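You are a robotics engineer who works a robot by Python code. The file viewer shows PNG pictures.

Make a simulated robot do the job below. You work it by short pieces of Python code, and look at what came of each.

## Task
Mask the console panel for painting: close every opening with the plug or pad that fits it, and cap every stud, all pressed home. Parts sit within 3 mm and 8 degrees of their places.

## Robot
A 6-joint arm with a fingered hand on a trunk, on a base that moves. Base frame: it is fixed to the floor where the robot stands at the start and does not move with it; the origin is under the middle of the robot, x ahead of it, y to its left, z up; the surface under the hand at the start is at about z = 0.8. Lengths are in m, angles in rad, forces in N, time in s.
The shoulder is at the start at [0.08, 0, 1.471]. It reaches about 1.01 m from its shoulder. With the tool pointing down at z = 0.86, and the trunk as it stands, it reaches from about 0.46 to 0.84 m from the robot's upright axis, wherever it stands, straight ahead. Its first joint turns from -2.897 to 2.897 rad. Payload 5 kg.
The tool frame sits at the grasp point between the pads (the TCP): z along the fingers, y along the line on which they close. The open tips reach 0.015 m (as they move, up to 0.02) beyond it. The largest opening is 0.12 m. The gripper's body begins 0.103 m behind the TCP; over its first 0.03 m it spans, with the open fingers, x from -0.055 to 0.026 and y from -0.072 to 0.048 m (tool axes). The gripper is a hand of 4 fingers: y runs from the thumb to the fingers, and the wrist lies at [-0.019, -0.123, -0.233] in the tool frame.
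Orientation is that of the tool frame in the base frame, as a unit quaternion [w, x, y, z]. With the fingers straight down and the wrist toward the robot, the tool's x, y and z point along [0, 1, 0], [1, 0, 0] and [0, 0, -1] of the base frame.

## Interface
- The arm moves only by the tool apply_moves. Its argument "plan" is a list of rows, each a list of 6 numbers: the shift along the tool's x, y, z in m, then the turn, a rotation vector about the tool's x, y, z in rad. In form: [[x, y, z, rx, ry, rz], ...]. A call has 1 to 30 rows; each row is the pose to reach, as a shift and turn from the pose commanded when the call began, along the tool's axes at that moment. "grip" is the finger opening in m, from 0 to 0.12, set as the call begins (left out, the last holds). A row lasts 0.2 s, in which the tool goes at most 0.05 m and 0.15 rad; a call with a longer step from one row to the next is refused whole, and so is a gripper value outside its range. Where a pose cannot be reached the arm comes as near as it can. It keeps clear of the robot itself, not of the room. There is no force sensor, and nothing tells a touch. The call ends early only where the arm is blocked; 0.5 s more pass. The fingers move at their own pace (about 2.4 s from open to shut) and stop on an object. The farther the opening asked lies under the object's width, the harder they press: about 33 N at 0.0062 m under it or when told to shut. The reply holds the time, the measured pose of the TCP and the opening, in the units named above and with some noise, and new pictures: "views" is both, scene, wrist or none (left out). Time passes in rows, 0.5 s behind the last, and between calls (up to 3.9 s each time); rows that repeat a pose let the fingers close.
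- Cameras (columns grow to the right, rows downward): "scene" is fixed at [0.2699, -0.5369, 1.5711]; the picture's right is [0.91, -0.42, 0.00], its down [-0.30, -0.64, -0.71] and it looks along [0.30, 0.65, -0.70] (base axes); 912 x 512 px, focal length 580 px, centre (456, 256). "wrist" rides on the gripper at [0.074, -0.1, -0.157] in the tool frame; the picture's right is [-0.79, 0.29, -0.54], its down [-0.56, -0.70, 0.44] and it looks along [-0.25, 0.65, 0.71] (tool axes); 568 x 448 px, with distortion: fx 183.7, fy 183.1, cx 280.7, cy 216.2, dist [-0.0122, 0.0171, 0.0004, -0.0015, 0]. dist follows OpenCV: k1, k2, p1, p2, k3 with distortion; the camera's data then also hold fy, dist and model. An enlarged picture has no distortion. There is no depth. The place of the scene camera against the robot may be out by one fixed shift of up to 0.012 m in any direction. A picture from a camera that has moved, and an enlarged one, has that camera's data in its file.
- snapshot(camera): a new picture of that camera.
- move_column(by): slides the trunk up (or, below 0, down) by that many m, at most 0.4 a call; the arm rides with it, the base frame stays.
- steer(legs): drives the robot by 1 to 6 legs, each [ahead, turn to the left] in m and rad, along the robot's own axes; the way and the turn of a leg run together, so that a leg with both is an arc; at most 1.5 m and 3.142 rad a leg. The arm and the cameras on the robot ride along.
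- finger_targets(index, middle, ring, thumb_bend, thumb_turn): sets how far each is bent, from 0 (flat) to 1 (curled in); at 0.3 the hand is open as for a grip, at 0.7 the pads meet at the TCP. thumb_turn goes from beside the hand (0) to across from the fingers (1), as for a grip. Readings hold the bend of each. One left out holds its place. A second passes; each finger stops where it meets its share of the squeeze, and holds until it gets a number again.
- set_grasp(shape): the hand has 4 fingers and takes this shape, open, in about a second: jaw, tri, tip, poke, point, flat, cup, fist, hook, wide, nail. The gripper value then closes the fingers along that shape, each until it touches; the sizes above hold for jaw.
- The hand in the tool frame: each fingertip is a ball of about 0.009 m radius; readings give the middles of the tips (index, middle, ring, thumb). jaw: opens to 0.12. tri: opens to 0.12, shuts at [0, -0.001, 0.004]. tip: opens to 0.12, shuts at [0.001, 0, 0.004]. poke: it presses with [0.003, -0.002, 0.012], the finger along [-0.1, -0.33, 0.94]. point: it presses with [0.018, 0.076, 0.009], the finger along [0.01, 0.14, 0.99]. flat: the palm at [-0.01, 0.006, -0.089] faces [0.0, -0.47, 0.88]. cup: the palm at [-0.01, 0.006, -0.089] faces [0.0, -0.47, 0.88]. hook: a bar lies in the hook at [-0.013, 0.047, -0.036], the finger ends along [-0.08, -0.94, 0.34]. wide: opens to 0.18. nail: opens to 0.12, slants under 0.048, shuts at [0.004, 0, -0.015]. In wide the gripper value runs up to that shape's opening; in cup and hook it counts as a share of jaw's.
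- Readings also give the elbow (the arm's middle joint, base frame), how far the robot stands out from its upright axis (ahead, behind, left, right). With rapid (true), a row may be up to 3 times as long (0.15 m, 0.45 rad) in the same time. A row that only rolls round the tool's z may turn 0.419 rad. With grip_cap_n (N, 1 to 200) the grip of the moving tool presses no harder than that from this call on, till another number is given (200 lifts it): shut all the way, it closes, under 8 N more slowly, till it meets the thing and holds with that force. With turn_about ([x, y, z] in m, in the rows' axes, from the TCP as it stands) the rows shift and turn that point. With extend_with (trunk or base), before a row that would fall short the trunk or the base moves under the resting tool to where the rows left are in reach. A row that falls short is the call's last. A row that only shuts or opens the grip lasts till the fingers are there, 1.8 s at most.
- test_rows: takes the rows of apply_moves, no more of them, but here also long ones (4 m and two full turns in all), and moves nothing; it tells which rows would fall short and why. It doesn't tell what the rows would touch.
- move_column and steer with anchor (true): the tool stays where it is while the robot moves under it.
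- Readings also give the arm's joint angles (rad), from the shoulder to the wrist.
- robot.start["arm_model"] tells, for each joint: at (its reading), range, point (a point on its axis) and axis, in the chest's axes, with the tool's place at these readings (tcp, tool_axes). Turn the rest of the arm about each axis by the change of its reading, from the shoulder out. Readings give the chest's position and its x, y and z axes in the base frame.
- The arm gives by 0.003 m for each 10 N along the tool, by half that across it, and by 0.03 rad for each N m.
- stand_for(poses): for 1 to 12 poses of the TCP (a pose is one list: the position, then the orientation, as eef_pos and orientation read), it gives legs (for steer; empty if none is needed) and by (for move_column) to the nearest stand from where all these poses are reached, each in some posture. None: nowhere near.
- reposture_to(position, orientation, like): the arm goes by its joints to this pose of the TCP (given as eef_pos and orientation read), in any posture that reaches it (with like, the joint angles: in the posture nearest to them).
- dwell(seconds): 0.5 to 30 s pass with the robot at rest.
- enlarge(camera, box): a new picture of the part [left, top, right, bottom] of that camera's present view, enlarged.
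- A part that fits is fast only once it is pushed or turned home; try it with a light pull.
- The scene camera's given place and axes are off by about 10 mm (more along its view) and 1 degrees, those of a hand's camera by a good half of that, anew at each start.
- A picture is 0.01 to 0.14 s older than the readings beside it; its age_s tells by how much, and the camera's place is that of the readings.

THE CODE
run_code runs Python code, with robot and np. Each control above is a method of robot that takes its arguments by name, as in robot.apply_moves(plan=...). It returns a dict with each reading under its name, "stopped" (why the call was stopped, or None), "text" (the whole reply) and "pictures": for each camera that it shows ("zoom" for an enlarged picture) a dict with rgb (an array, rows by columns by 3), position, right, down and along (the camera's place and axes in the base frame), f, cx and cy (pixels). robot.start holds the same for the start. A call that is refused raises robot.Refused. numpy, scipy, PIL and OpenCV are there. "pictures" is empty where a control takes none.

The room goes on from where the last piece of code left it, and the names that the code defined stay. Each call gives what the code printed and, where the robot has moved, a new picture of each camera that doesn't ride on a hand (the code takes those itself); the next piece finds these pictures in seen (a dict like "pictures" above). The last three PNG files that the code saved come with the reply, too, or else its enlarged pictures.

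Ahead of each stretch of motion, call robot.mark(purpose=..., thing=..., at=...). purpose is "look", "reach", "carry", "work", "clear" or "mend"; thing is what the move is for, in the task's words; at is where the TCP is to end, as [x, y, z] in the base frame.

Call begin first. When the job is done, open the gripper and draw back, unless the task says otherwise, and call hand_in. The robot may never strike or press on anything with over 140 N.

Request:
begin()

```text
The code runs in /workdir/runs/start0.
clock: 0.0
eef_pos: [0.5996, 0.3883, 1.098]
orientation: [0.0, 0.707, 0.707, 0.001]
gripper_width: 0.1197
shape: jaw
bend: [0.3, 0.3, 0.3, 0.3, 0.97]
fingertips: [[0.0079, 0.0683, 0.004], [-0.0136, 0.0685, 0.0043], [-0.0363, 0.0691, 0.0002], [0.0002, -0.0693, 0.0027]]
joint angles: [-0.75, 0.571, 0.0, 1.674, -0.428, -1.726, 0.571]
elbow: [0.2631, 0.1716, 1.1499]
trunk travel left (down, up): [-0.75, 0.09]
robot x, y, heading: [0.0005, 0.003, -0.0]
stands out: [0.691, 0.296, 0.481, 0.338]
chest position: [-0.0, 0.0005, 1.4712]
chest axes: [[1.0, 0.0, -0.0001], [0.0, 1.0, -0.0001], [0.0001, 0.0001, 1.0]]
at 0 s; pictures: scene
```

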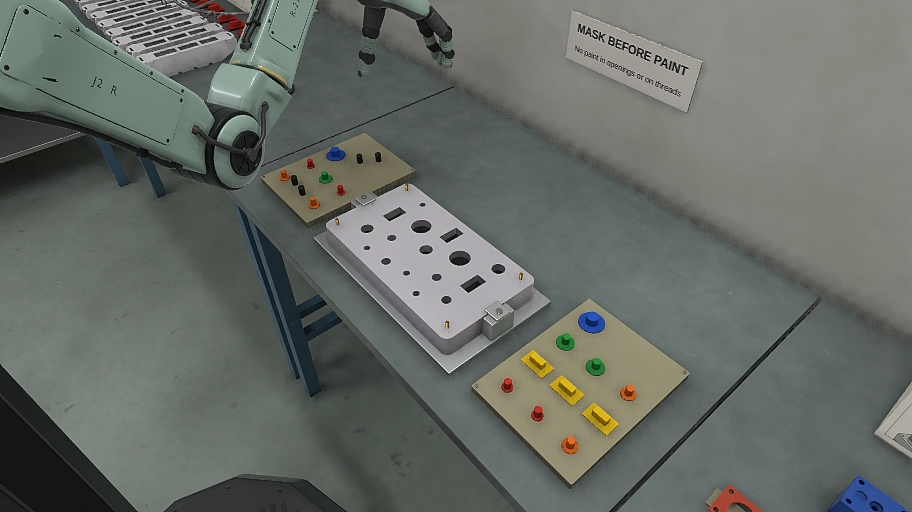

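```python
import json
from PIL import Image
s=robot.start
for k,v in s.items():
    if k!='pictures': print(k, v)
for k,v in s['pictures'].items():
    print(k,{a:b for a,b in v.items() if a!='rgb'})
def save(p,name):
    Image.fromarray(np.asarray(p['rgb']).astype(np.uint8)).save(name)
r=robot.enlarge(camera='scene',box=[300,170,570,390]); print(r['text']); zp=r['pictures']['zoom']; save(zp,'z1.png'); print({a:b for a,b in zp.items() if a!='rgb'}, zp['rgb'].shape)
r=robot.enlarge(camera='scene',box=[250,120,430,240]); save(r['pictures']['zoom'],'z2.png')
r=robot.enlarge(camera='scene',box=[460,285,700,495]); save(r['pictures']['zoom'],'z3.png')
```

```text
stopped None
text clock: 0.0
eef_pos: [0.5996, 0.3883, 1.098]
orientation: [0.0, 0.707, 0.707, 0.001]
gripper_width: 0.1197
shape: jaw
bend: [0.3, 0.3, 0.3, 0.3, 0.97]
fingertips: [[0.0079, 0.0683, 0.004], [-0.0136, 0.0685, 0.0043], [-0.0363, 0.0691, 0.0002], [0.0002, -0.0693, 0.0027]]
joint angles: [-0.75, 0.571, 0.0, 1.674, -0.428, -1.726, 0.571]
elbow: [0.2631, 0.1716, 1.1499]
trunk travel left (down, up): [-0.75, 0.09]
robot x, y, heading: [0.0005, 0.003, -0.0]
stands out: [0.691, 0.296, 0.481, 0.338]
chest position: [-0.0, 0.0005, 1.4712]
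chest axes: [[1.0, 0.0, -0.0001], [0.0, 1.0, -0.0001], [0.0001, 0.0001, 1.0]]
clock 0.0
eef_pos [0.5996, 0.3883, 1.098]
orientation [0.0, 0.707, 0.707, 0.001]
gripper_width 0.1197
shape jaw
bend [0.3, 0.3, 0.3, 0.3, 0.97]
fingertips [[0.0079, 0.0683, 0.004], [-0.0136, 0.0685, 0.0043], [-0.0363, 0.0691, 0.0002], [0.0002, -0.0693, 0.0027]]
joint angles [-0.75, 0.571, 0.0, 1.674, -0.428, -1.726, 0.571]
elbow [0.2631, 0.1716, 1.1499]
trunk travel left (down, up) [-0.75, 0.09]
robot x, y, heading [0.0005, 0.003, -0.0]
stands out [0.691, 0.296, 0.481, 0.338]
chest position [-0.0, 0.0005, 1.4712]
chest axes [[1.0, 0.0, -0.0001], [0.0, 1.0, -0.0001], [0.0001, 0.0001, 1.0]]
arm_model {'at': [-0.75102, 0.5702, 0.0, 1.67395, -0.4283, -1.72561, 0.57055], 'range': [[-2.86234, 2.86234], [-1.15192, 2.16421], [0.0, 0.0], [0.03491, 2.56563], [-2.86234, 2.86234], [-2.00713, 2.00713], [-3.00197, 3.00197]], 'point': [[0.0799, -0.0002, 0.1051], [0.0799, -0.0002, 0.0001], [0.1281, 0.0448, -0.1027], [0.2644, 0.172, -0.3217], [0.3441, 0.2465, -0.2841], [0.4762, 0.3698, -0.14], [0.5183, 0.3698, -0.1959]], 'axis': [[0.0001, 0.0001, -1.0], [0.6824, -0.731, 0.0], [0.0, 0.0, 0.0], [0.6824, -0.731, 0.0], [0.5714, 0.5334, 0.6237], [0.4314, -0.8417, 0.3246], [0.6017, 0.0004, -0.7987]], 'slides': [False, False, False, False, False, False, False], 'tcp': [0.5991, 0.3893, -0.373], 'tool_axes': [[-0.0001, 1.0, 0.0004], [1.0, 0.0001, -0.0001], [-0.0001, 0.0004, -1.0]]}
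scene {'position': array([ 0.2699, -0.5369,  1.5711]), 'right': array([ 0.9073, -0.4205,  0.    ]), 'down': array([-0.2955, -0.6376, -0.7114]), 'along': array([ 0.2991,  0.6455, -0.7028]), 'f': 580.4, 'cx': 456.0, 'cy': 256.0, 'age_s': 0.044}
wrist {'position': array([0.5002, 0.462 , 1.2545]), 'right': array([ 0.2872, -0.7895,  0.5424]), 'down': array([-0.7008, -0.5592, -0.4429]), 'along': array([ 0.653 , -0.2529, -0.7139]), 'f': 183.7, 'cx': 280.7, 'cy': 216.2, 'fy': 183.1, 'dist': array([-0.0122,  0.0171,  0.0004, -0.0015,  0.    ]), 'model': 'radial', 'age_s': 0.039}
2.33 times; it has an f, cx and cy of its own
{'position': array([ 0.2699, -0.5369,  1.5711]), 'right': array([ 0.9073, -0.4205,  0.    ]), 'down': array([-0.2955, -0.6376, -0.7114]), 'along': array([ 0.2991,  0.6455, -0.7028]), 'f': 1350.7, 'cx': 504.9, 'cy': 200.1, 'age_s': 0.044} (512, 912, 3)
at 0 s; pictures: z1.png, z2.png, z3.png
```

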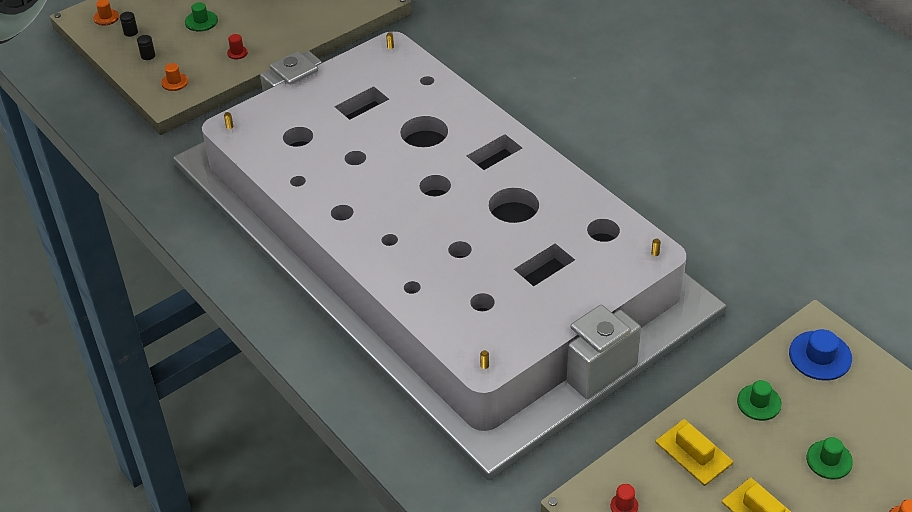

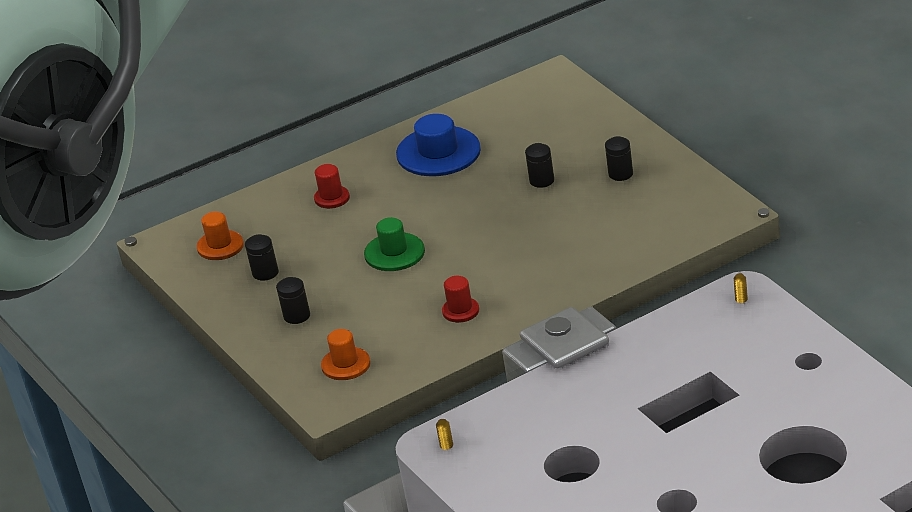

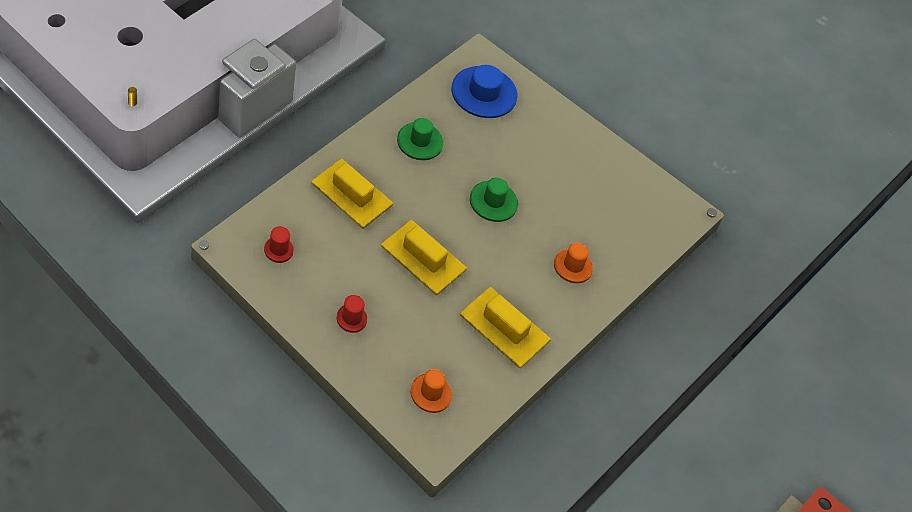

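```python
r=robot.snapshot(camera='wrist'); wp=r['pictures']['wrist']; W0=wp
Image.fromarray(wp['rgb']).resize((1136,896),Image.LANCZOS).save('w0.png')
r=robot.enlarge(camera='scene',box=[490,330,620,440]); save(r['pictures']['zoom'],'z2.png'); print(r['text'])
r=robot.enlarge(camera='scene',box=[270,150,380,220]); save(r['pictures']['zoom'],'z3.png'); print(r['text'])
```

```text
4.65 times; it has an f, cx and cy of its own
7.31 times; it has an f, cx and cy of its own
at 0 s; pictures: w0.png, z2.png, z3.png
```

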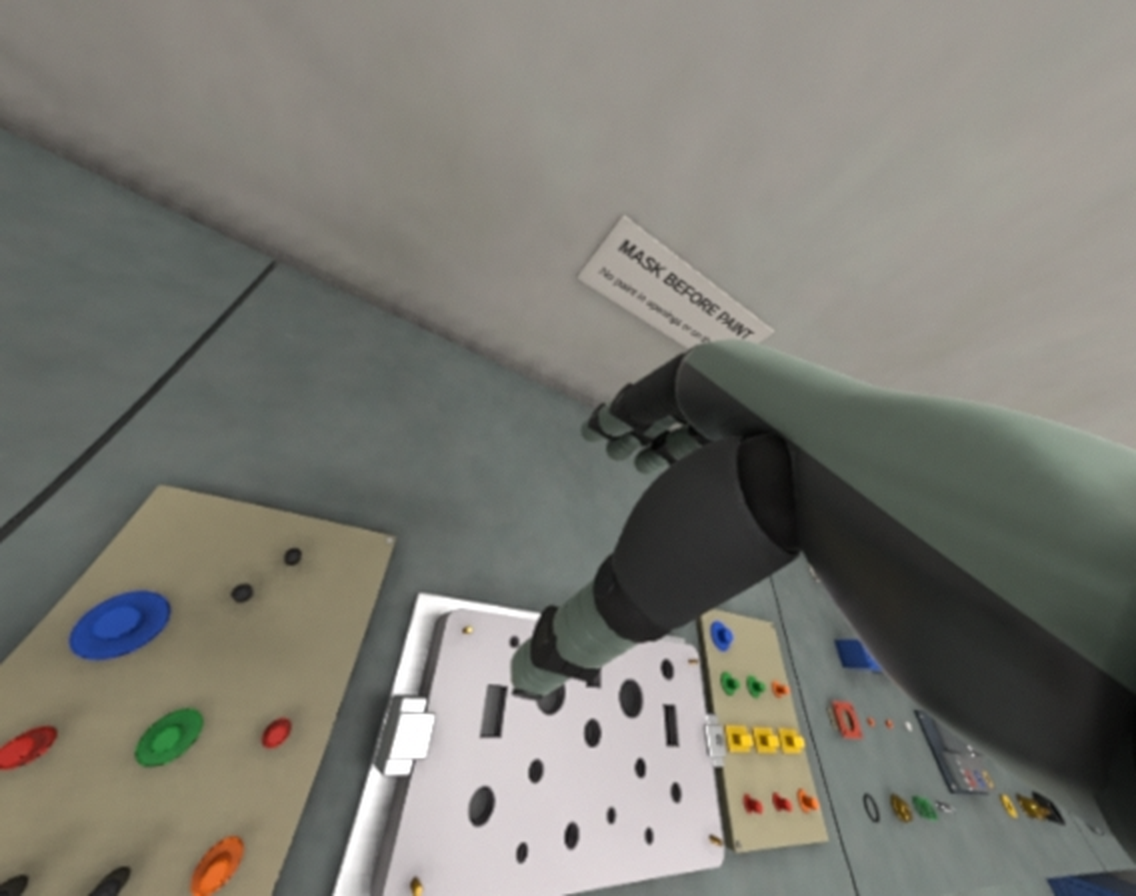

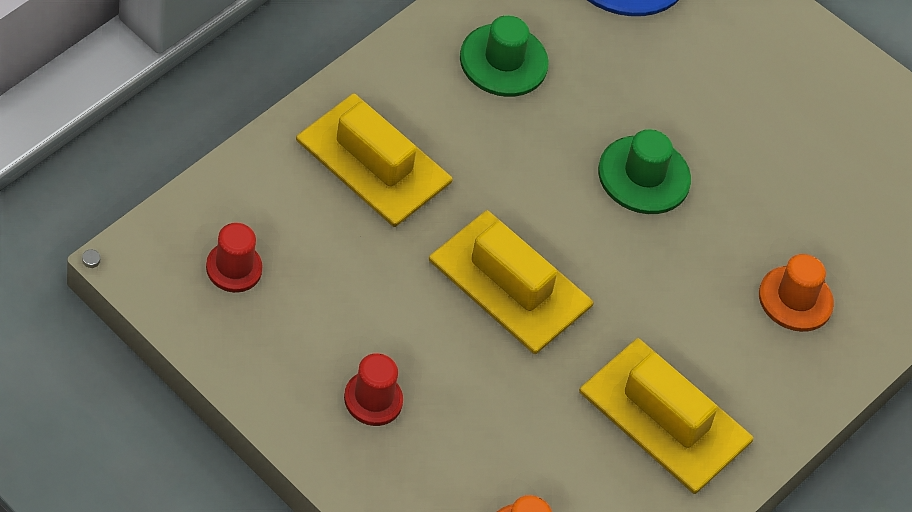

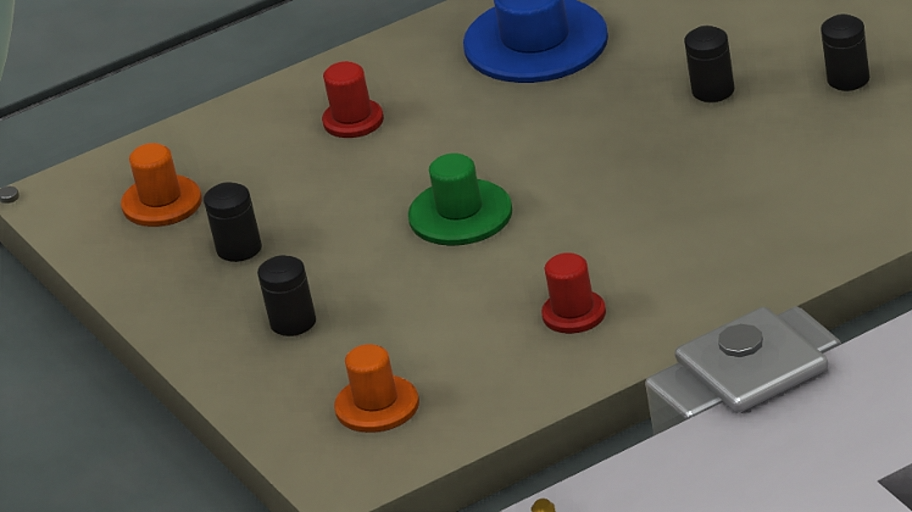

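```python
import cv2, pickle
def meta(p): return {a:b for a,b in p.items() if a!='rgb'}
def mosaic(camera, box, k=6):
    # returns picture dict at k-times zoom covering the box (pinhole)
    base=robot.snapshot(camera=camera)['pictures'][camera]
    H,W=base['rgb'].shape[:2]
    tw,th=W/k,H/k
    l,t,rr,b=box
    nx=int(np.ceil((rr-l)/(tw*0.9))); ny=int(np.ceil((b-t)/(th*0.9)))
    tiles=[]
    for cyy in (np.linspace(t+th/2,b-th/2,ny) if ny>1 else [(t+b)/2]):
        for cxx in (np.linspace(l+tw/2,rr-tw/2,nx) if nx>1 else [(l+rr)/2]):
            z=robot.enlarge(camera=camera,box=[cxx-tw/2,cyy-th/2,cxx+tw/2,cyy+th/2])['pictures']['zoom']
            tiles.append(z)
    return base,tiles
base,tiles=mosaic('scene',[250,120,700,495])
for z in tiles[:6]: print(meta(z), z['rgb'].shape)
S_tiles=tiles; S_base=base
z=robot.enlarge(camera='wrist',box=[200,290,370,448])['pictures']['zoom']; print(meta(z), z['rgb'].shape); save(z,'z1.png'); print(meta(W0))
```

```text
{'position': array([ 0.2699, -0.5369,  1.5711]), 'right': array([ 0.9073, -0.4205,  0.    ]), 'down': array([-0.2955, -0.6376, -0.7114]), 'along': array([ 0.2991,  0.6455, -0.7028]), 'f': 3482.4, 'cx': 1236.0, 'cy': 816.1, 'age_s': 0.044} (512, 912, 3)
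{'position': array([ 0.2699, -0.5369,  1.5711]), 'right': array([ 0.9073, -0.4205,  0.    ]), 'down': array([-0.2955, -0.6376, -0.7114]), 'along': array([ 0.2991,  0.6455, -0.7028]), 'f': 3482.4, 'cx': 640.2, 'cy': 816.1, 'age_s': 0.044} (512, 912, 3)
{'position': array([ 0.2699, -0.5369,  1.5711]), 'right': array([ 0.9073, -0.4205,  0.    ]), 'down': array([-0.2955, -0.6376, -0.7114]), 'along': array([ 0.2991,  0.6455, -0.7028]), 'f': 3482.4, 'cx': 43.8, 'cy': 816.1, 'age_s': 0.044} (512, 912, 3)
{'position': array([ 0.2699, -0.5369,  1.5711]), 'right': array([ 0.9073, -0.4205,  0.    ]), 'down': array([-0.2955, -0.6376, -0.7114]), 'along': array([ 0.2991,  0.6455, -0.7028]), 'f': 3482.4, 'cx': -552.0, 'cy': 816.1, 'age_s': 0.044} (512, 912, 3)
{'position': array([ 0.2699, -0.5369,  1.5711]), 'right': array([ 0.9073, -0.4205,  0.    ]), 'down': array([-0.2955, -0.6376, -0.7114]), 'along': array([ 0.2991,  0.6455, -0.7028]), 'f': 3479.7, 'cx': 1235.4, 'cy': 381.3, 'age_s': 0.044} (512, 912, 3)
{'position': array([ 0.2699, -0.5369,  1.5711]), 'right': array([ 0.9073, -0.4205,  0.    ]), 'down': array([-0.2955, -0.6376, -0.7114]), 'along': array([ 0.2991,  0.6455, -0.7028]), 'f': 3479.7, 'cx': 640.1, 'cy': 381.3, 'age_s': 0.044} (512, 912, 3)
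{'position': array([0.5002, 0.462 , 1.2545]), 'right': array([ 0.2872, -0.7895,  0.5424]), 'down': array([-0.7008, -0.5592, -0.4429]), 'along': array([ 0.653 , -0.2529, -0.7139]), 'f': 535.3, 'cx': 270.7, 'cy': -216.0, 'age_s': 0.039} (447, 568, 3)
{'position': array([0.5002, 0.462 , 1.2545]), 'right': array([ 0.2872, -0.7895,  0.5424]), 'down': array([-0.7008, -0.5592, -0.4429]), 'along': array([ 0.653 , -0.2529, -0.7139]), 'f': 183.7, 'cx': 280.7, 'cy': 216.2, 'fy': 183.1, 'dist': array([-0.0122,  0.0171,  0.0004, -0.0015,  0.    ]), 'model': 'radial', 'age_s': 0.039}
at 0 s; pictures: z1.png
```

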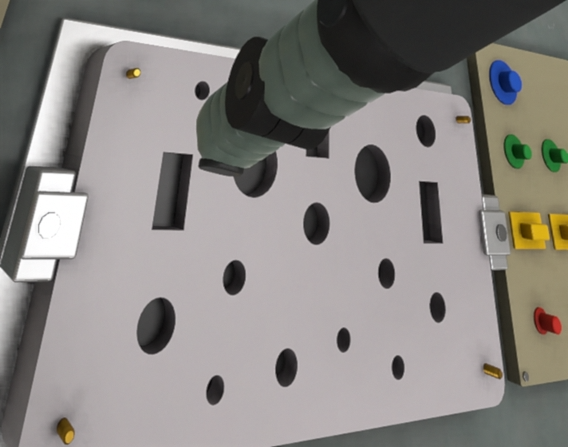

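```python
def stitch(tiles,F=None):
    if F is None: F=tiles[0]['f']
    xs=[];ys=[]
    for z in tiles:
        h,w=z['rgb'].shape[:2]
        xs+= [(0-z['cx'])/z['f'],(w-z['cx'])/z['f']]; ys+=[(0-z['cy'])/z['f'],(h-z['cy'])/z['f']]
    cx=-min(xs)*F; cy=-min(ys)*F
    W=int((max(xs)-min(xs))*F); H=int((max(ys)-min(ys))*F)
    acc=np.zeros((H,W,3),np.float32); ws=np.zeros((H,W),np.float32)
    for z in tiles:
        h,w=z['rgb'].shape[:2]
        s=F/z['f']
        # continuous coords: u'=(u-cx)*s+CX ; index = u-0.5
        M=np.array([[s,0,(0.5-z['cx'])*s+cx-0.5],[0,s,(0.5-z['cy'])*s+cy-0.5]])
        wt=np.minimum(np.minimum(np.arange(w),np.arange(w)[::-1])[None,:],np.minimum(np.arange(h),np.arange(h)[::-1])[:,None]).astype(np.float32)
        wt=np.clip(wt,0.01,30)
        im=cv2.warpAffine(z['rgb'].astype(np.float32),M,(W,H),flags=cv2.INTER_LINEAR,borderMode=cv2.BORDER_REPLICATE)
        wt=cv2.warpAffine(wt,M,(W,H))
        acc+=im*wt[...,None]; ws+=wt
    out=(acc/np.maximum(ws,1e-6)[...,None]).clip(0,255).astype(np.uint8)
    p=meta(tiles[0]); p=dict(p); p.update(rgb=out,f=F,cx=cx,cy=cy)
    return p
S0=stitch(S_tiles,3482.4); print(S0['rgb'].shape,S0['cx'],S0['cy'])
_,wt=mosaic('wrist',[0,230,430,448],k=4)
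print(len(wt),[round(z['f']) for z in wt])
Wz0=stitch(wt,183.7*4); print(Wz0['rgb'].shape)
save(Wz0,'wz0.png'); save(S0,'s0.png')
def Rcam(p): return np.stack([p['right'],p['down'],p['along']],1)
def proj(p,X):
    X=np.asarray(X,float); c=(X-p['position'])@Rcam(p)
    return np.stack([p['f']*c[...,0]/c[...,2]+p['cx'],p['f']*c[...,1]/c[...,2]+p['cy']],-1)
def ray(p,uv):
    uv=np.asarray(uv,float)
    d=np.stack([(uv[...,0]-p['cx'])/p['f'],(uv[...,1]-p['cy'])/p['f'],np.ones(uv.shape[:-1])],-1)@Rcam(p).T
    return d/np.linalg.norm(d,axis=-1,keepdims=True)
def onz(p,uv,z):
    d=ray(p,uv); t=(z-p['position'][2])/d[...,2]
    return p['position']+d*t[...,None]
def tri(ps,uvs):
    A=np.zeros((3,3));b=np.zeros(3)
    for p,uv in zip(ps,uvs):
        d=ray(p,uv); M=np.eye(3)-np.outer(d,d); A+=M; b+=M@p['position']
    X=np.linalg.solve(A,b)
    return X,[np.linalg.norm(np.cross(X-p['position'],ray(p,uv))) for p,uv in zip(ps,uvs)]
```

```text
(2250, 2700, 3) 1236.3585826364342 816.1
12 [732, 729, 729, 729, 730, 732, 734, 733, 744, 747, 735, 737]
(861, 1692, 3)
at 0 s; pictures: wz0.png
```

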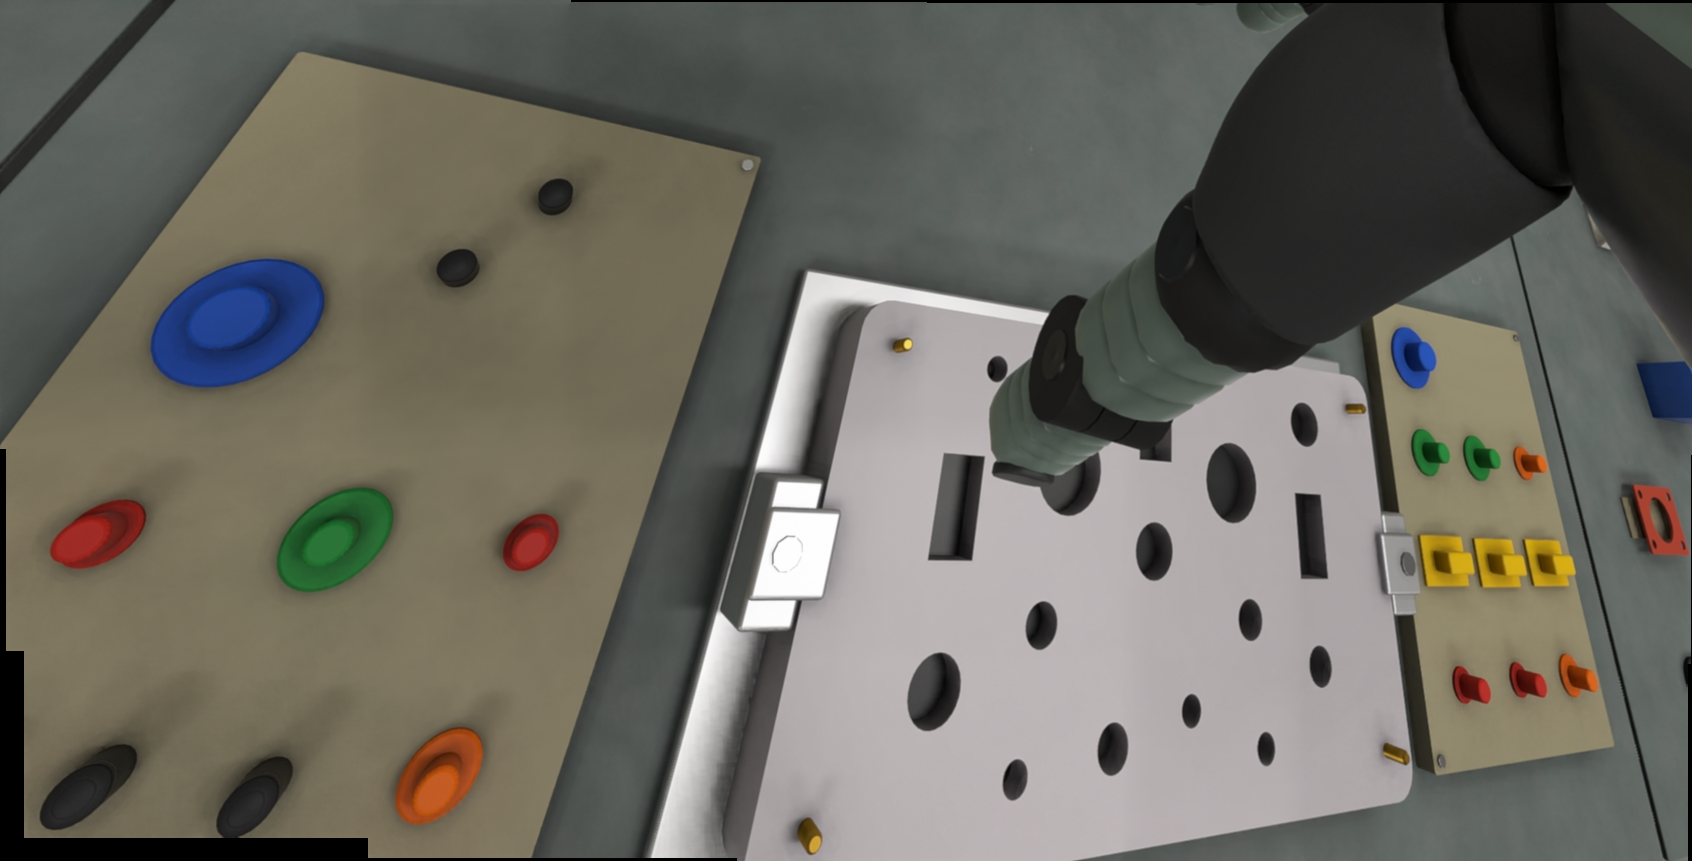

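```python
Z1=dict(meta(S0)); Z1.update(f=1350.7,cx=504.9,cy=200.1)
a=[(934,691),(1041,625),(1015,779),(1112,748),(1191,711),(1266,748),(1250,620),(1320,666),(1154,551),(1231,482),(1304,424),(997,369)]
b=[(297.5,136.5),(355,158),(297.5,181),(342,212.5),(389.5,240),(412,287),(459.5,249.5),(482,302),(435,185.5),(513.5,205),(603,230),(427,80.5)]
np.set_printoptions(precision=4,suppress=True,linewidth=160)
for u,v in zip(a,b):
    X,e=tri([Wz0,Z1],[u,v]); print(X,np.round(e,4))
def ortho(p,z,xr,yr,res=0.0005):
    # image: up=+x, left=+y
    xs=np.arange(xr[1],xr[0],-res); ys=np.arange(yr[1],yr[0],-res)
    X=np.stack(list(np.meshgrid(xs,ys,indexing='ij'))+[np.full((len(xs),len(ys)),z)],-1)
    uv=proj(p,X).astype(np.float32)-0.5
    return cv2.remap(p['rgb'],uv[...,0],uv[...,1],cv2.INTER_LINEAR)
Image.fromarray(ortho(S0,0.84,(0.4,0.85),(-0.35,0.62),0.0006)).save('o.png')
Image.fromarray(S0['rgb']).resize((1620,1350),Image.LANCZOS).save('s0s.png')
```

```text
[0.46   0.2581 0.8516] [0.0034 0.0034]
[0.4926 0.215  0.8521] [0.0034 0.0034]
[0.4433 0.2086 0.8522] [0.0034 0.0034]
[0.4624 0.162  0.8526] [0.0032 0.0032]
[0.4841 0.12   0.8533] [0.0031 0.0031]
[0.4815 0.0695 0.8543] [0.0031 0.0031]
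[0.5268 0.0894 0.8539] [0.0031 0.0031]
[0.5208 0.0358 0.8545] [0.0031 0.0031]
[0.537  0.1597 0.853 ] [0.0032 0.0032]
[0.5823 0.1152 0.8535] [0.0031 0.0031]
[0.6309 0.0633 0.8542] [0.003 0.003]
[0.5802 0.2798 0.8521] [0.0033 0.0033]
at 0 s; pictures: o.png, s0s.png
```

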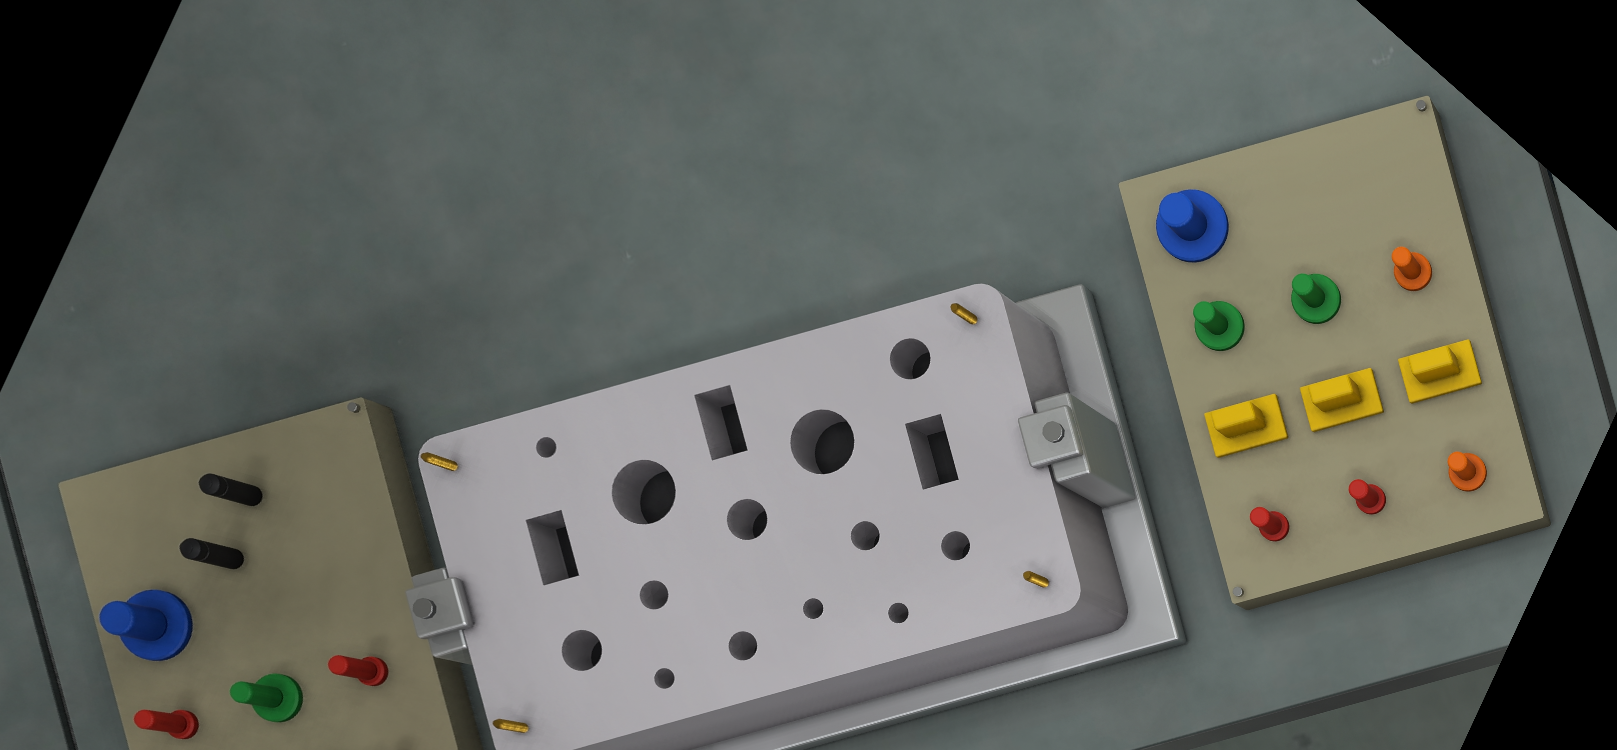

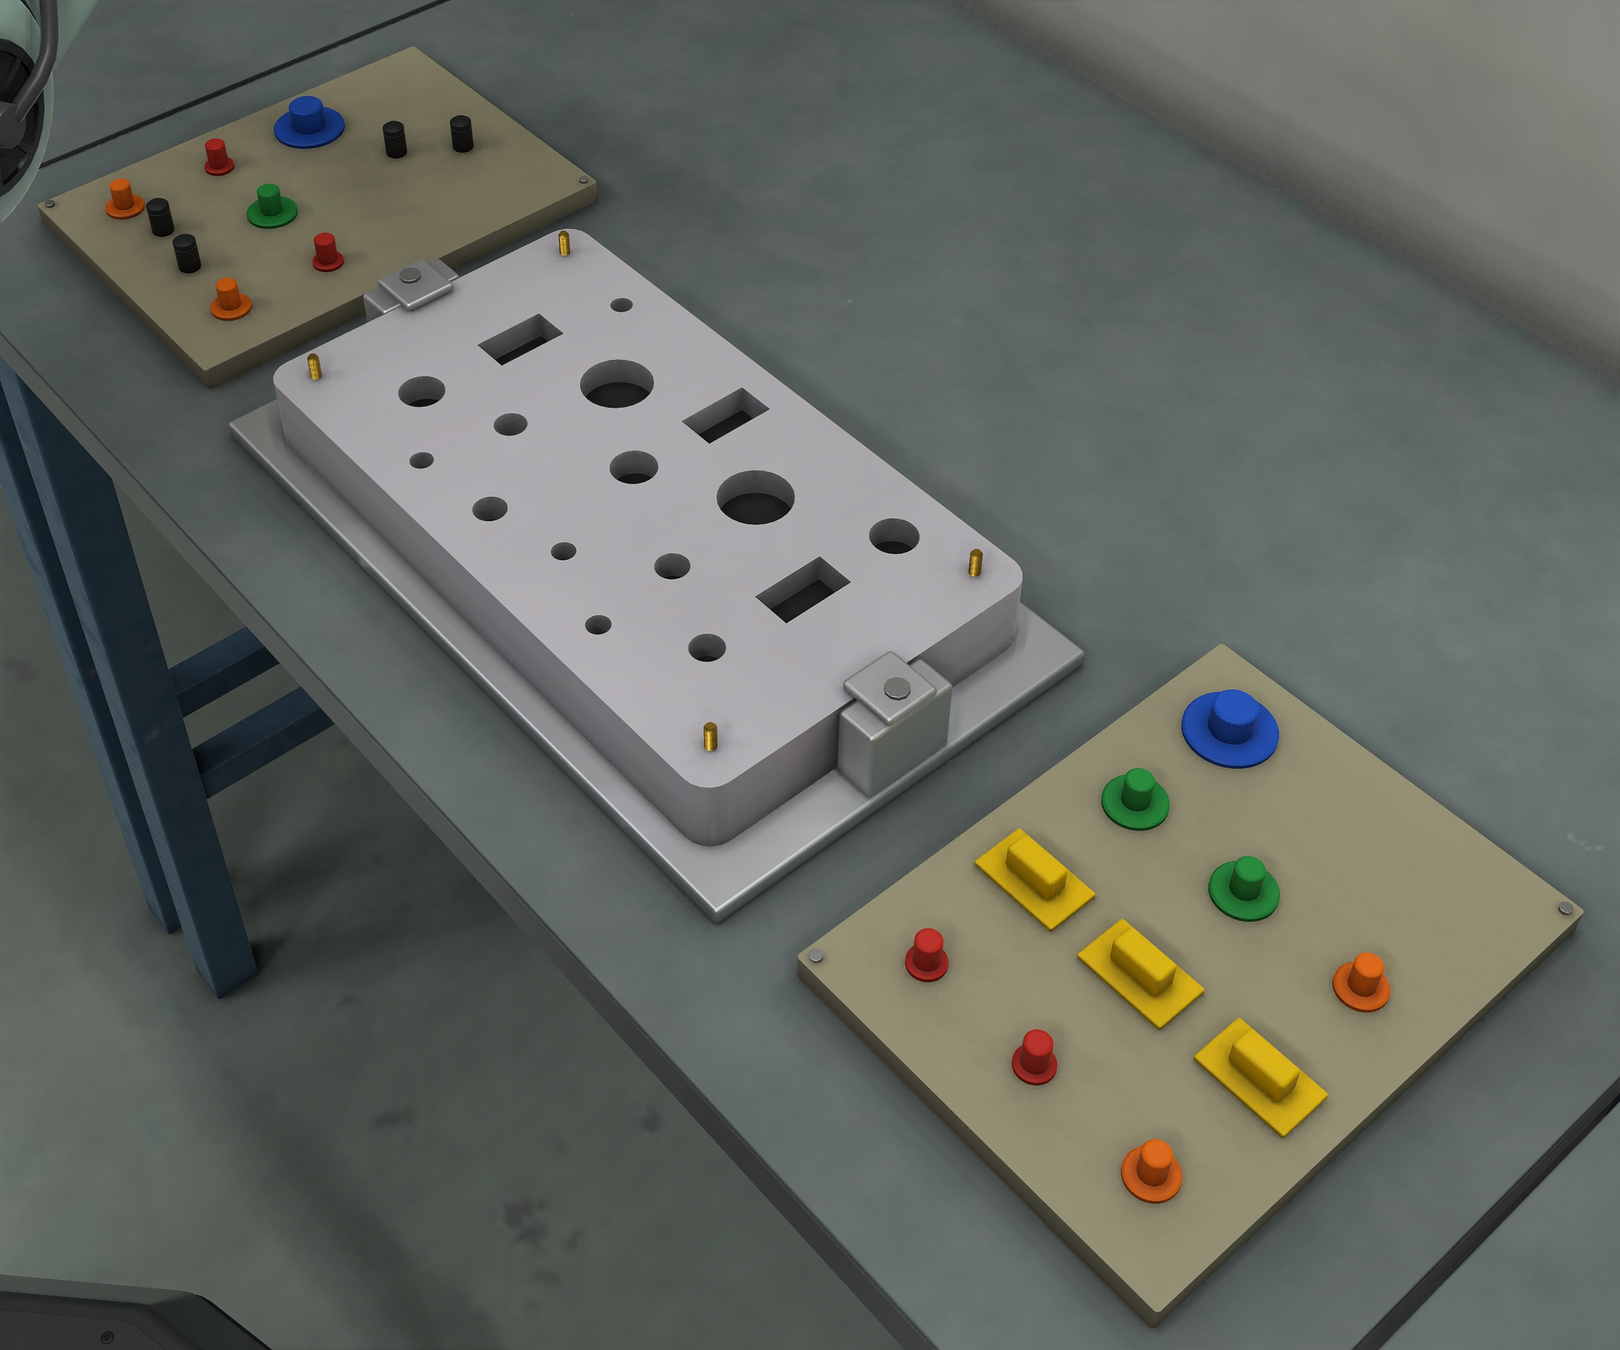

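```python
for i in range(4):
    r=robot.snapshot(camera='wrist'); print({k:v for k,v in r.items() if k not in('pictures',)}, {k:v for k,v in meta(r['pictures']['wrist']).items() if k in('position','right','along')})
z=robot.enlarge(camera='scene',box=[335,0,487,85])['pictures']['zoom']; save(z,'z1.png'); Hand0=z
_,wt=mosaic('wrist',[240,170,400,370],k=4); save(stitch(wt),'z2.png')
print([m for m in dir(robot) if not m.startswith('_')])
```

```text
{'stopped': None, 'text': 'taken', 'taken': ''} {'position': array([0.5002, 0.462 , 1.2545]), 'right': array([ 0.2872, -0.7895,  0.5424]), 'along': array([ 0.653 , -0.2529, -0.7139])}
{'stopped': None, 'text': 'taken', 'taken': ''} {'position': array([0.5002, 0.462 , 1.2545]), 'right': array([ 0.2872, -0.7895,  0.5424]), 'along': array([ 0.653 , -0.2529, -0.7139])}
{'stopped': None, 'text': 'taken', 'taken': ''} {'position': array([0.5002, 0.462 , 1.2545]), 'right': array([ 0.2872, -0.7895,  0.5424]), 'along': array([ 0.653 , -0.2529, -0.7139])}
{'stopped': None, 'text': 'taken', 'taken': ''} {'position': array([0.5002, 0.462 , 1.2545]), 'right': array([ 0.2872, -0.7895,  0.5424]), 'along': array([ 0.653 , -0.2529, -0.7139])}
['Refused', 'start']
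at 0 s; pictures: z1.png, z2.png
```

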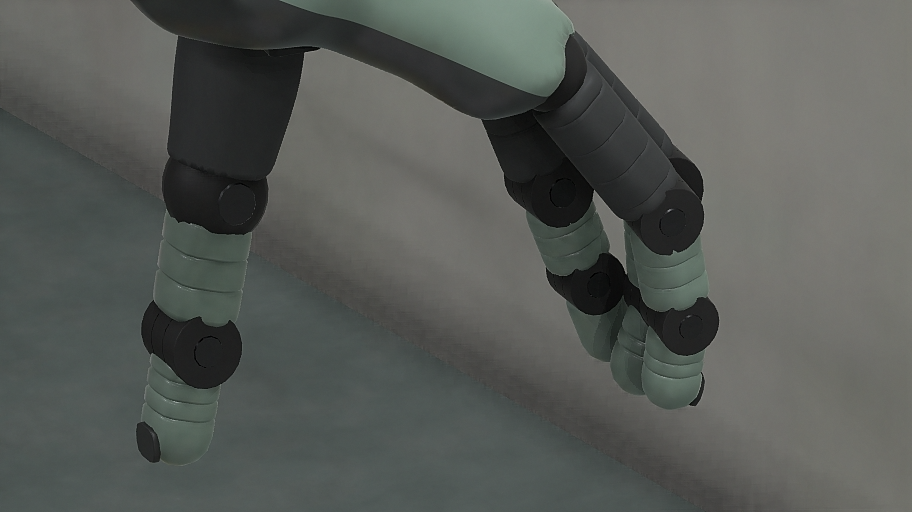

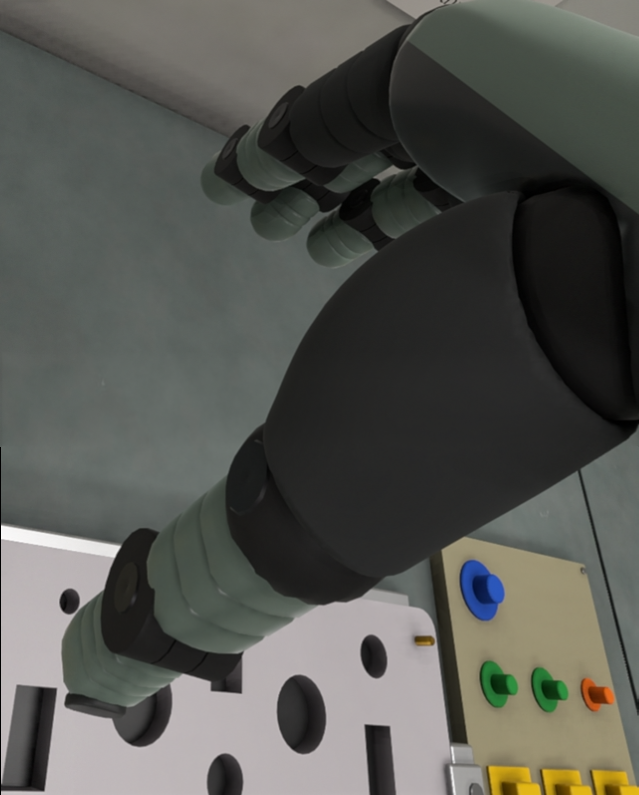

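```python
from scipy.optimize import least_squares
from scipy.spatial.transform import Rotation as Rot
from scipy.ndimage import map_coordinates, gaussian_filter
def samp(img,uv):
    if img.ndim==2: return map_coordinates(img,[uv[...,1]-0.5,uv[...,0]-0.5],order=1,mode='constant',cval=0)
    return np.stack([samp(img[...,c],uv) for c in range(3)],-1)
def gray(p):
    if 'g' not in p: p['g']=gaussian_filter(p['rgb'].astype(np.float32).mean(2),0.7)
    return p['g']
def rim_points(p,c,r,z,search=0.003,n=72):
    g=gray(p)
    th=np.linspace(0,2*np.pi,n,endpoint=False)
    st=0.00005
    rs=np.arange(r-search,r+search,st)
    X=np.stack([c[0]+np.cos(th)[:,None]*rs,c[1]+np.sin(th)[:,None]*rs,np.full((n,len(rs)),z)],-1)
    v=samp(g,proj(p,X))
    d=gaussian_filter(v,(0,3),order=(0,1))
    d[:,:4]=0;d[:,-4:]=0
    pts=[];
    for i in range(n):
        # outermost strong rising edge
        m=d[i].max()
        if m<0.15: continue
        idx=[j for j in range(5,len(rs)-5) if d[i,j]>=d[i,j-1] and d[i,j]>d[i,j+1] and d[i,j]>0.45*m]
        if not idx: continue
        j=idx[-1]
        a=j
        while a>0 and d[i,a]>0.5*d[i,j]: a-=1
        b=j
        while b<len(rs)-1 and d[i,b]>0.5*d[i,j]: b+=1
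        w=np.clip(d[i,a:b+1]-0.5*d[i,j],0,None); rr=(rs[a:b+1]*w).sum()/w.sum()
        pts.append([c[0]+np.cos(th[i])*rr,c[1]+np.sin(th[i])*rr,z])
    return np.array(pts)
def fit_circle(P,c,r,fs=0.0001):
    f=lambda x: np.hypot(P[:,0]-x[0],P[:,1]-x[1])-x[2]
    s=least_squares(f,[c[0],c[1],r],loss='cauchy',f_scale=fs*3,x_scale=0.001)
    s=least_squares(f,s.x,loss='cauchy',f_scale=fs,x_scale=0.001)
    return s.x,f(s.x)
def hole(p,c,r,z,search=0.003):
    x=np.array([c[0],c[1],r])
    for se in (search,0.0012):
        P=rim_points(p,x[:2],x[2],z,se)
        if len(P)<15: return None
        x,e=fit_circle(P,x[:2],x[2])
    ok=np.abs(e)<0.0003
    return dict(c=x[:2],r=x[2],n=ok.sum(),sd=e[ok].std(),uv=proj(p,[x[0],x[1],z]),rim=proj(p,P[ok]))
k=2700/1620
hs={'G1':((421.5,391),.012),'O1':((510,424),.0085),'R1':((421.5,460),.006),'O2':((489.5,508.5),.0085),'R2':((563.5,551),.006),'R3':((598,624.5),.006),'O3':((672,566),.0085),'O4':((707,647),.0085),'G2':((633.5,467),.012),'B2':((755.5,497),.019),'G3':((894,536),.012),'R4':((621.5,304.5),.006),'B1':((617,383.5),.019)}
HS={}
for n,(uv,r) in hs.items():
    c=onz(S0,np.array(uv)*k,0.853); h=hole(S0,c,r,0.853); HS[n]=h; print(n,h['c'],round(h['r']*2000,2),h['n'],round(h['sd']*1000,3))
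HW0={}
for n,uv in zip(list(hs),a):
    c=onz(Wz0,np.array(uv),0.853); h=hole(Wz0,c,hs[n][1],0.853); HW0[n]=h; print(n,h['c'],round(h['r']*2000,2),h['n'],round(h['sd']*1000,3))
```

```text
G1 [0.4567 0.2568] 23.84 72 0.085
O1 [0.4893 0.2143] 16.9 72 0.057
R1 [0.4402 0.2082] 11.94 72 0.054
O2 [0.4593 0.1619] 16.95 72 0.061
R2 [0.4813 0.1205] 11.98 72 0.046
R3 [0.4787 0.0703] 12.01 72 0.043
O3 [0.5242 0.0898] 16.96 72 0.052
O4 [0.5183 0.0366] 17.01 72 0.056
G2 [0.5338 0.1594] 23.88 72 0.08
B2 [0.5796 0.1151] 37.78 72 0.109
G3 [0.6285 0.0633] 23.94 72 0.068
R4 [0.5763 0.2778] 11.9 72 0.054
B1 [0.5499 0.2204] 37.69 72 0.113
G1 [0.4635 0.2578] 24.0 72 0.038
O1 [0.4959 0.2143] 16.91 72 0.03
R1 [0.4465 0.2081] 11.94 72 0.03
O2 [0.4654 0.1608] 16.97 72 0.038
R2 [0.4872 0.1184] 11.88 72 0.032
R3 [0.4842 0.067 ] 11.85 72 0.038
O3 [0.5301 0.087 ] 16.88 72 0.043
O4 [0.5238 0.0325] 16.92 72 0.052
G2 [0.5401 0.1583] 23.93 72 0.047
B2 [0.5857 0.1131] 37.98 72 0.081
G3 [0.6344 0.0602] 23.75 72 0.058
R4 [0.5834 0.2791] 11.72 72 0.054
at 0 s; pictures: none, as the robot has not moved
```

```python
# rough joint calibration from the holes
def corr_scene(p,x):
    q=dict(p); R=Rot.from_rotvec(x[3:6]).as_matrix()@Rcam(p)
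    q.update(position=p['position']+x[:3],right=R[:,0],down=R[:,1],along=R[:,2]); return q
def corr_wrist(p,x,n=None):
    q=dict(p); R0=Rcam(p); R=R0@Rot.from_rotvec(x[3:6]).as_matrix(); pos=p['position']+R0@x[:3]
    if n is not None:
        R=Rot.from_rotvec(n[3:6]).as_matrix()@R; pos=pos+n[:3]
    q.update(position=pos,right=R[:,0],down=R[:,1],along=R[:,2]); return q
def res(x):
    s=corr_scene(S0,x[:6]); w=corr_wrist(Wz0,x[6:12]); z=x[12]; o=[]
    for n in HW0:
        o+=list((onz(s,HS[n]['uv'],z)-onz(w,HW0[n]['uv'],z))[:2]/0.0001)
    o+=list(x[:3]/0.01)+list(x[3:6]/0.012)+list(x[6:9]/0.005)+list(x[9:12]/0.007)
    return np.array(o)
s=least_squares(res,np.r_[np.zeros(12),0.853],x_scale=0.001); print(s.x, res(s.x).round(1))
xs,xw,zp=s.x[:6],s.x[6:12],s.x[12]
Sc=corr_scene(S0,xs); Wc=corr_wrist(Wz0,xw)
print('screws',tri([Sc,Wc],[np.array([583.5,179])*k,(747.5,164.5)]),tri([Sc,Wc],[np.array([816,956])*k,(1441,760.5)]))
print('corner',tri([Sc,Wc],[np.array([413,46])*k,(300,51)]),tri([Sc,Wc],[np.array([1153,1312])*k,(1613,745)]))
print('stud top',tri([Sc,Wc],[np.array([564,234])*k,(906,344)]),tri([Sc,Wc],[np.array([313,356])*k,(812,842)]))
def crop(p,X,half,scale=1):
    uv=proj(p,X); u,v=int(uv[0]),int(uv[1])
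    im=Image.fromarray(p['rgb']).crop((u-half,v-half,u+half,v+half)); return im.resize((int(2*half*scale),)*2,Image.BICUBIC)
def sheet(ims,cols,name):
    w,h=ims[0].size; rows=(len(ims)+cols-1)//cols
    o=Image.new('RGB',(w*cols,h*rows))
    for i,im in enumerate(ims): o.paste(im,((i%cols)*w,(i//cols)*h))
    o.save(name)
ims=[crop(S0,onz(S0,np.array(uv)*k,0.82),100,2) for uv in [(927,958),(1152,1170),(1136,795),(1230,725),(1035,878),(186,254),(710,738),(975,563)]]
sheet(ims,4,'z1.png')
```

```text
[ 0.0037 -0.0032 -0.0079  0.0114 -0.0005 -0.0041  0.0002 -0.0007 -0.0022  0.007  -0.0045  0.0092  0.8524] [-0.1 -0.  -0.  -0.1  0.1  0.3  0.  -0.2 -0.2 -0.1 -0.1 -0.1 -0.   0.4  0.   0.3  0.1 -0.3  0.2 -0.2  0.1 -0.1 -0.1  0.1  0.4 -0.3 -0.8  0.9 -0.  -0.3  0.
 -0.1 -0.4  1.  -0.6  1.3]
screws (array([0.6268, 0.4483, 0.8159]), [np.float64(0.0001460008860434336), np.float64(0.0001460008860434474)]) (array([ 0.5078, -0.1058,  0.8152]), [np.float64(0.00010587739169846971), np.float64(0.00010587739169844849)])
corner (array([0.5817, 0.6373, 0.8146]), [np.float64(0.00023919635201321443), np.float64(0.00023919635201301913)]) (array([ 0.5523, -0.294 ,  0.8139]), [np.float64(0.0006595346577023306), np.float64(0.0006595346577021367)])
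stud top (array([0.5741, 0.3399, 0.8652]), [np.float64(0.0002150023343031954), np.float64(0.00021500233430307573)]) (array([0.4191, 0.2986, 0.8656]), [np.float64(0.00014978704343716066), np.float64(0.0001497870434370725)])
at 0 s; pictures: z1.png
```

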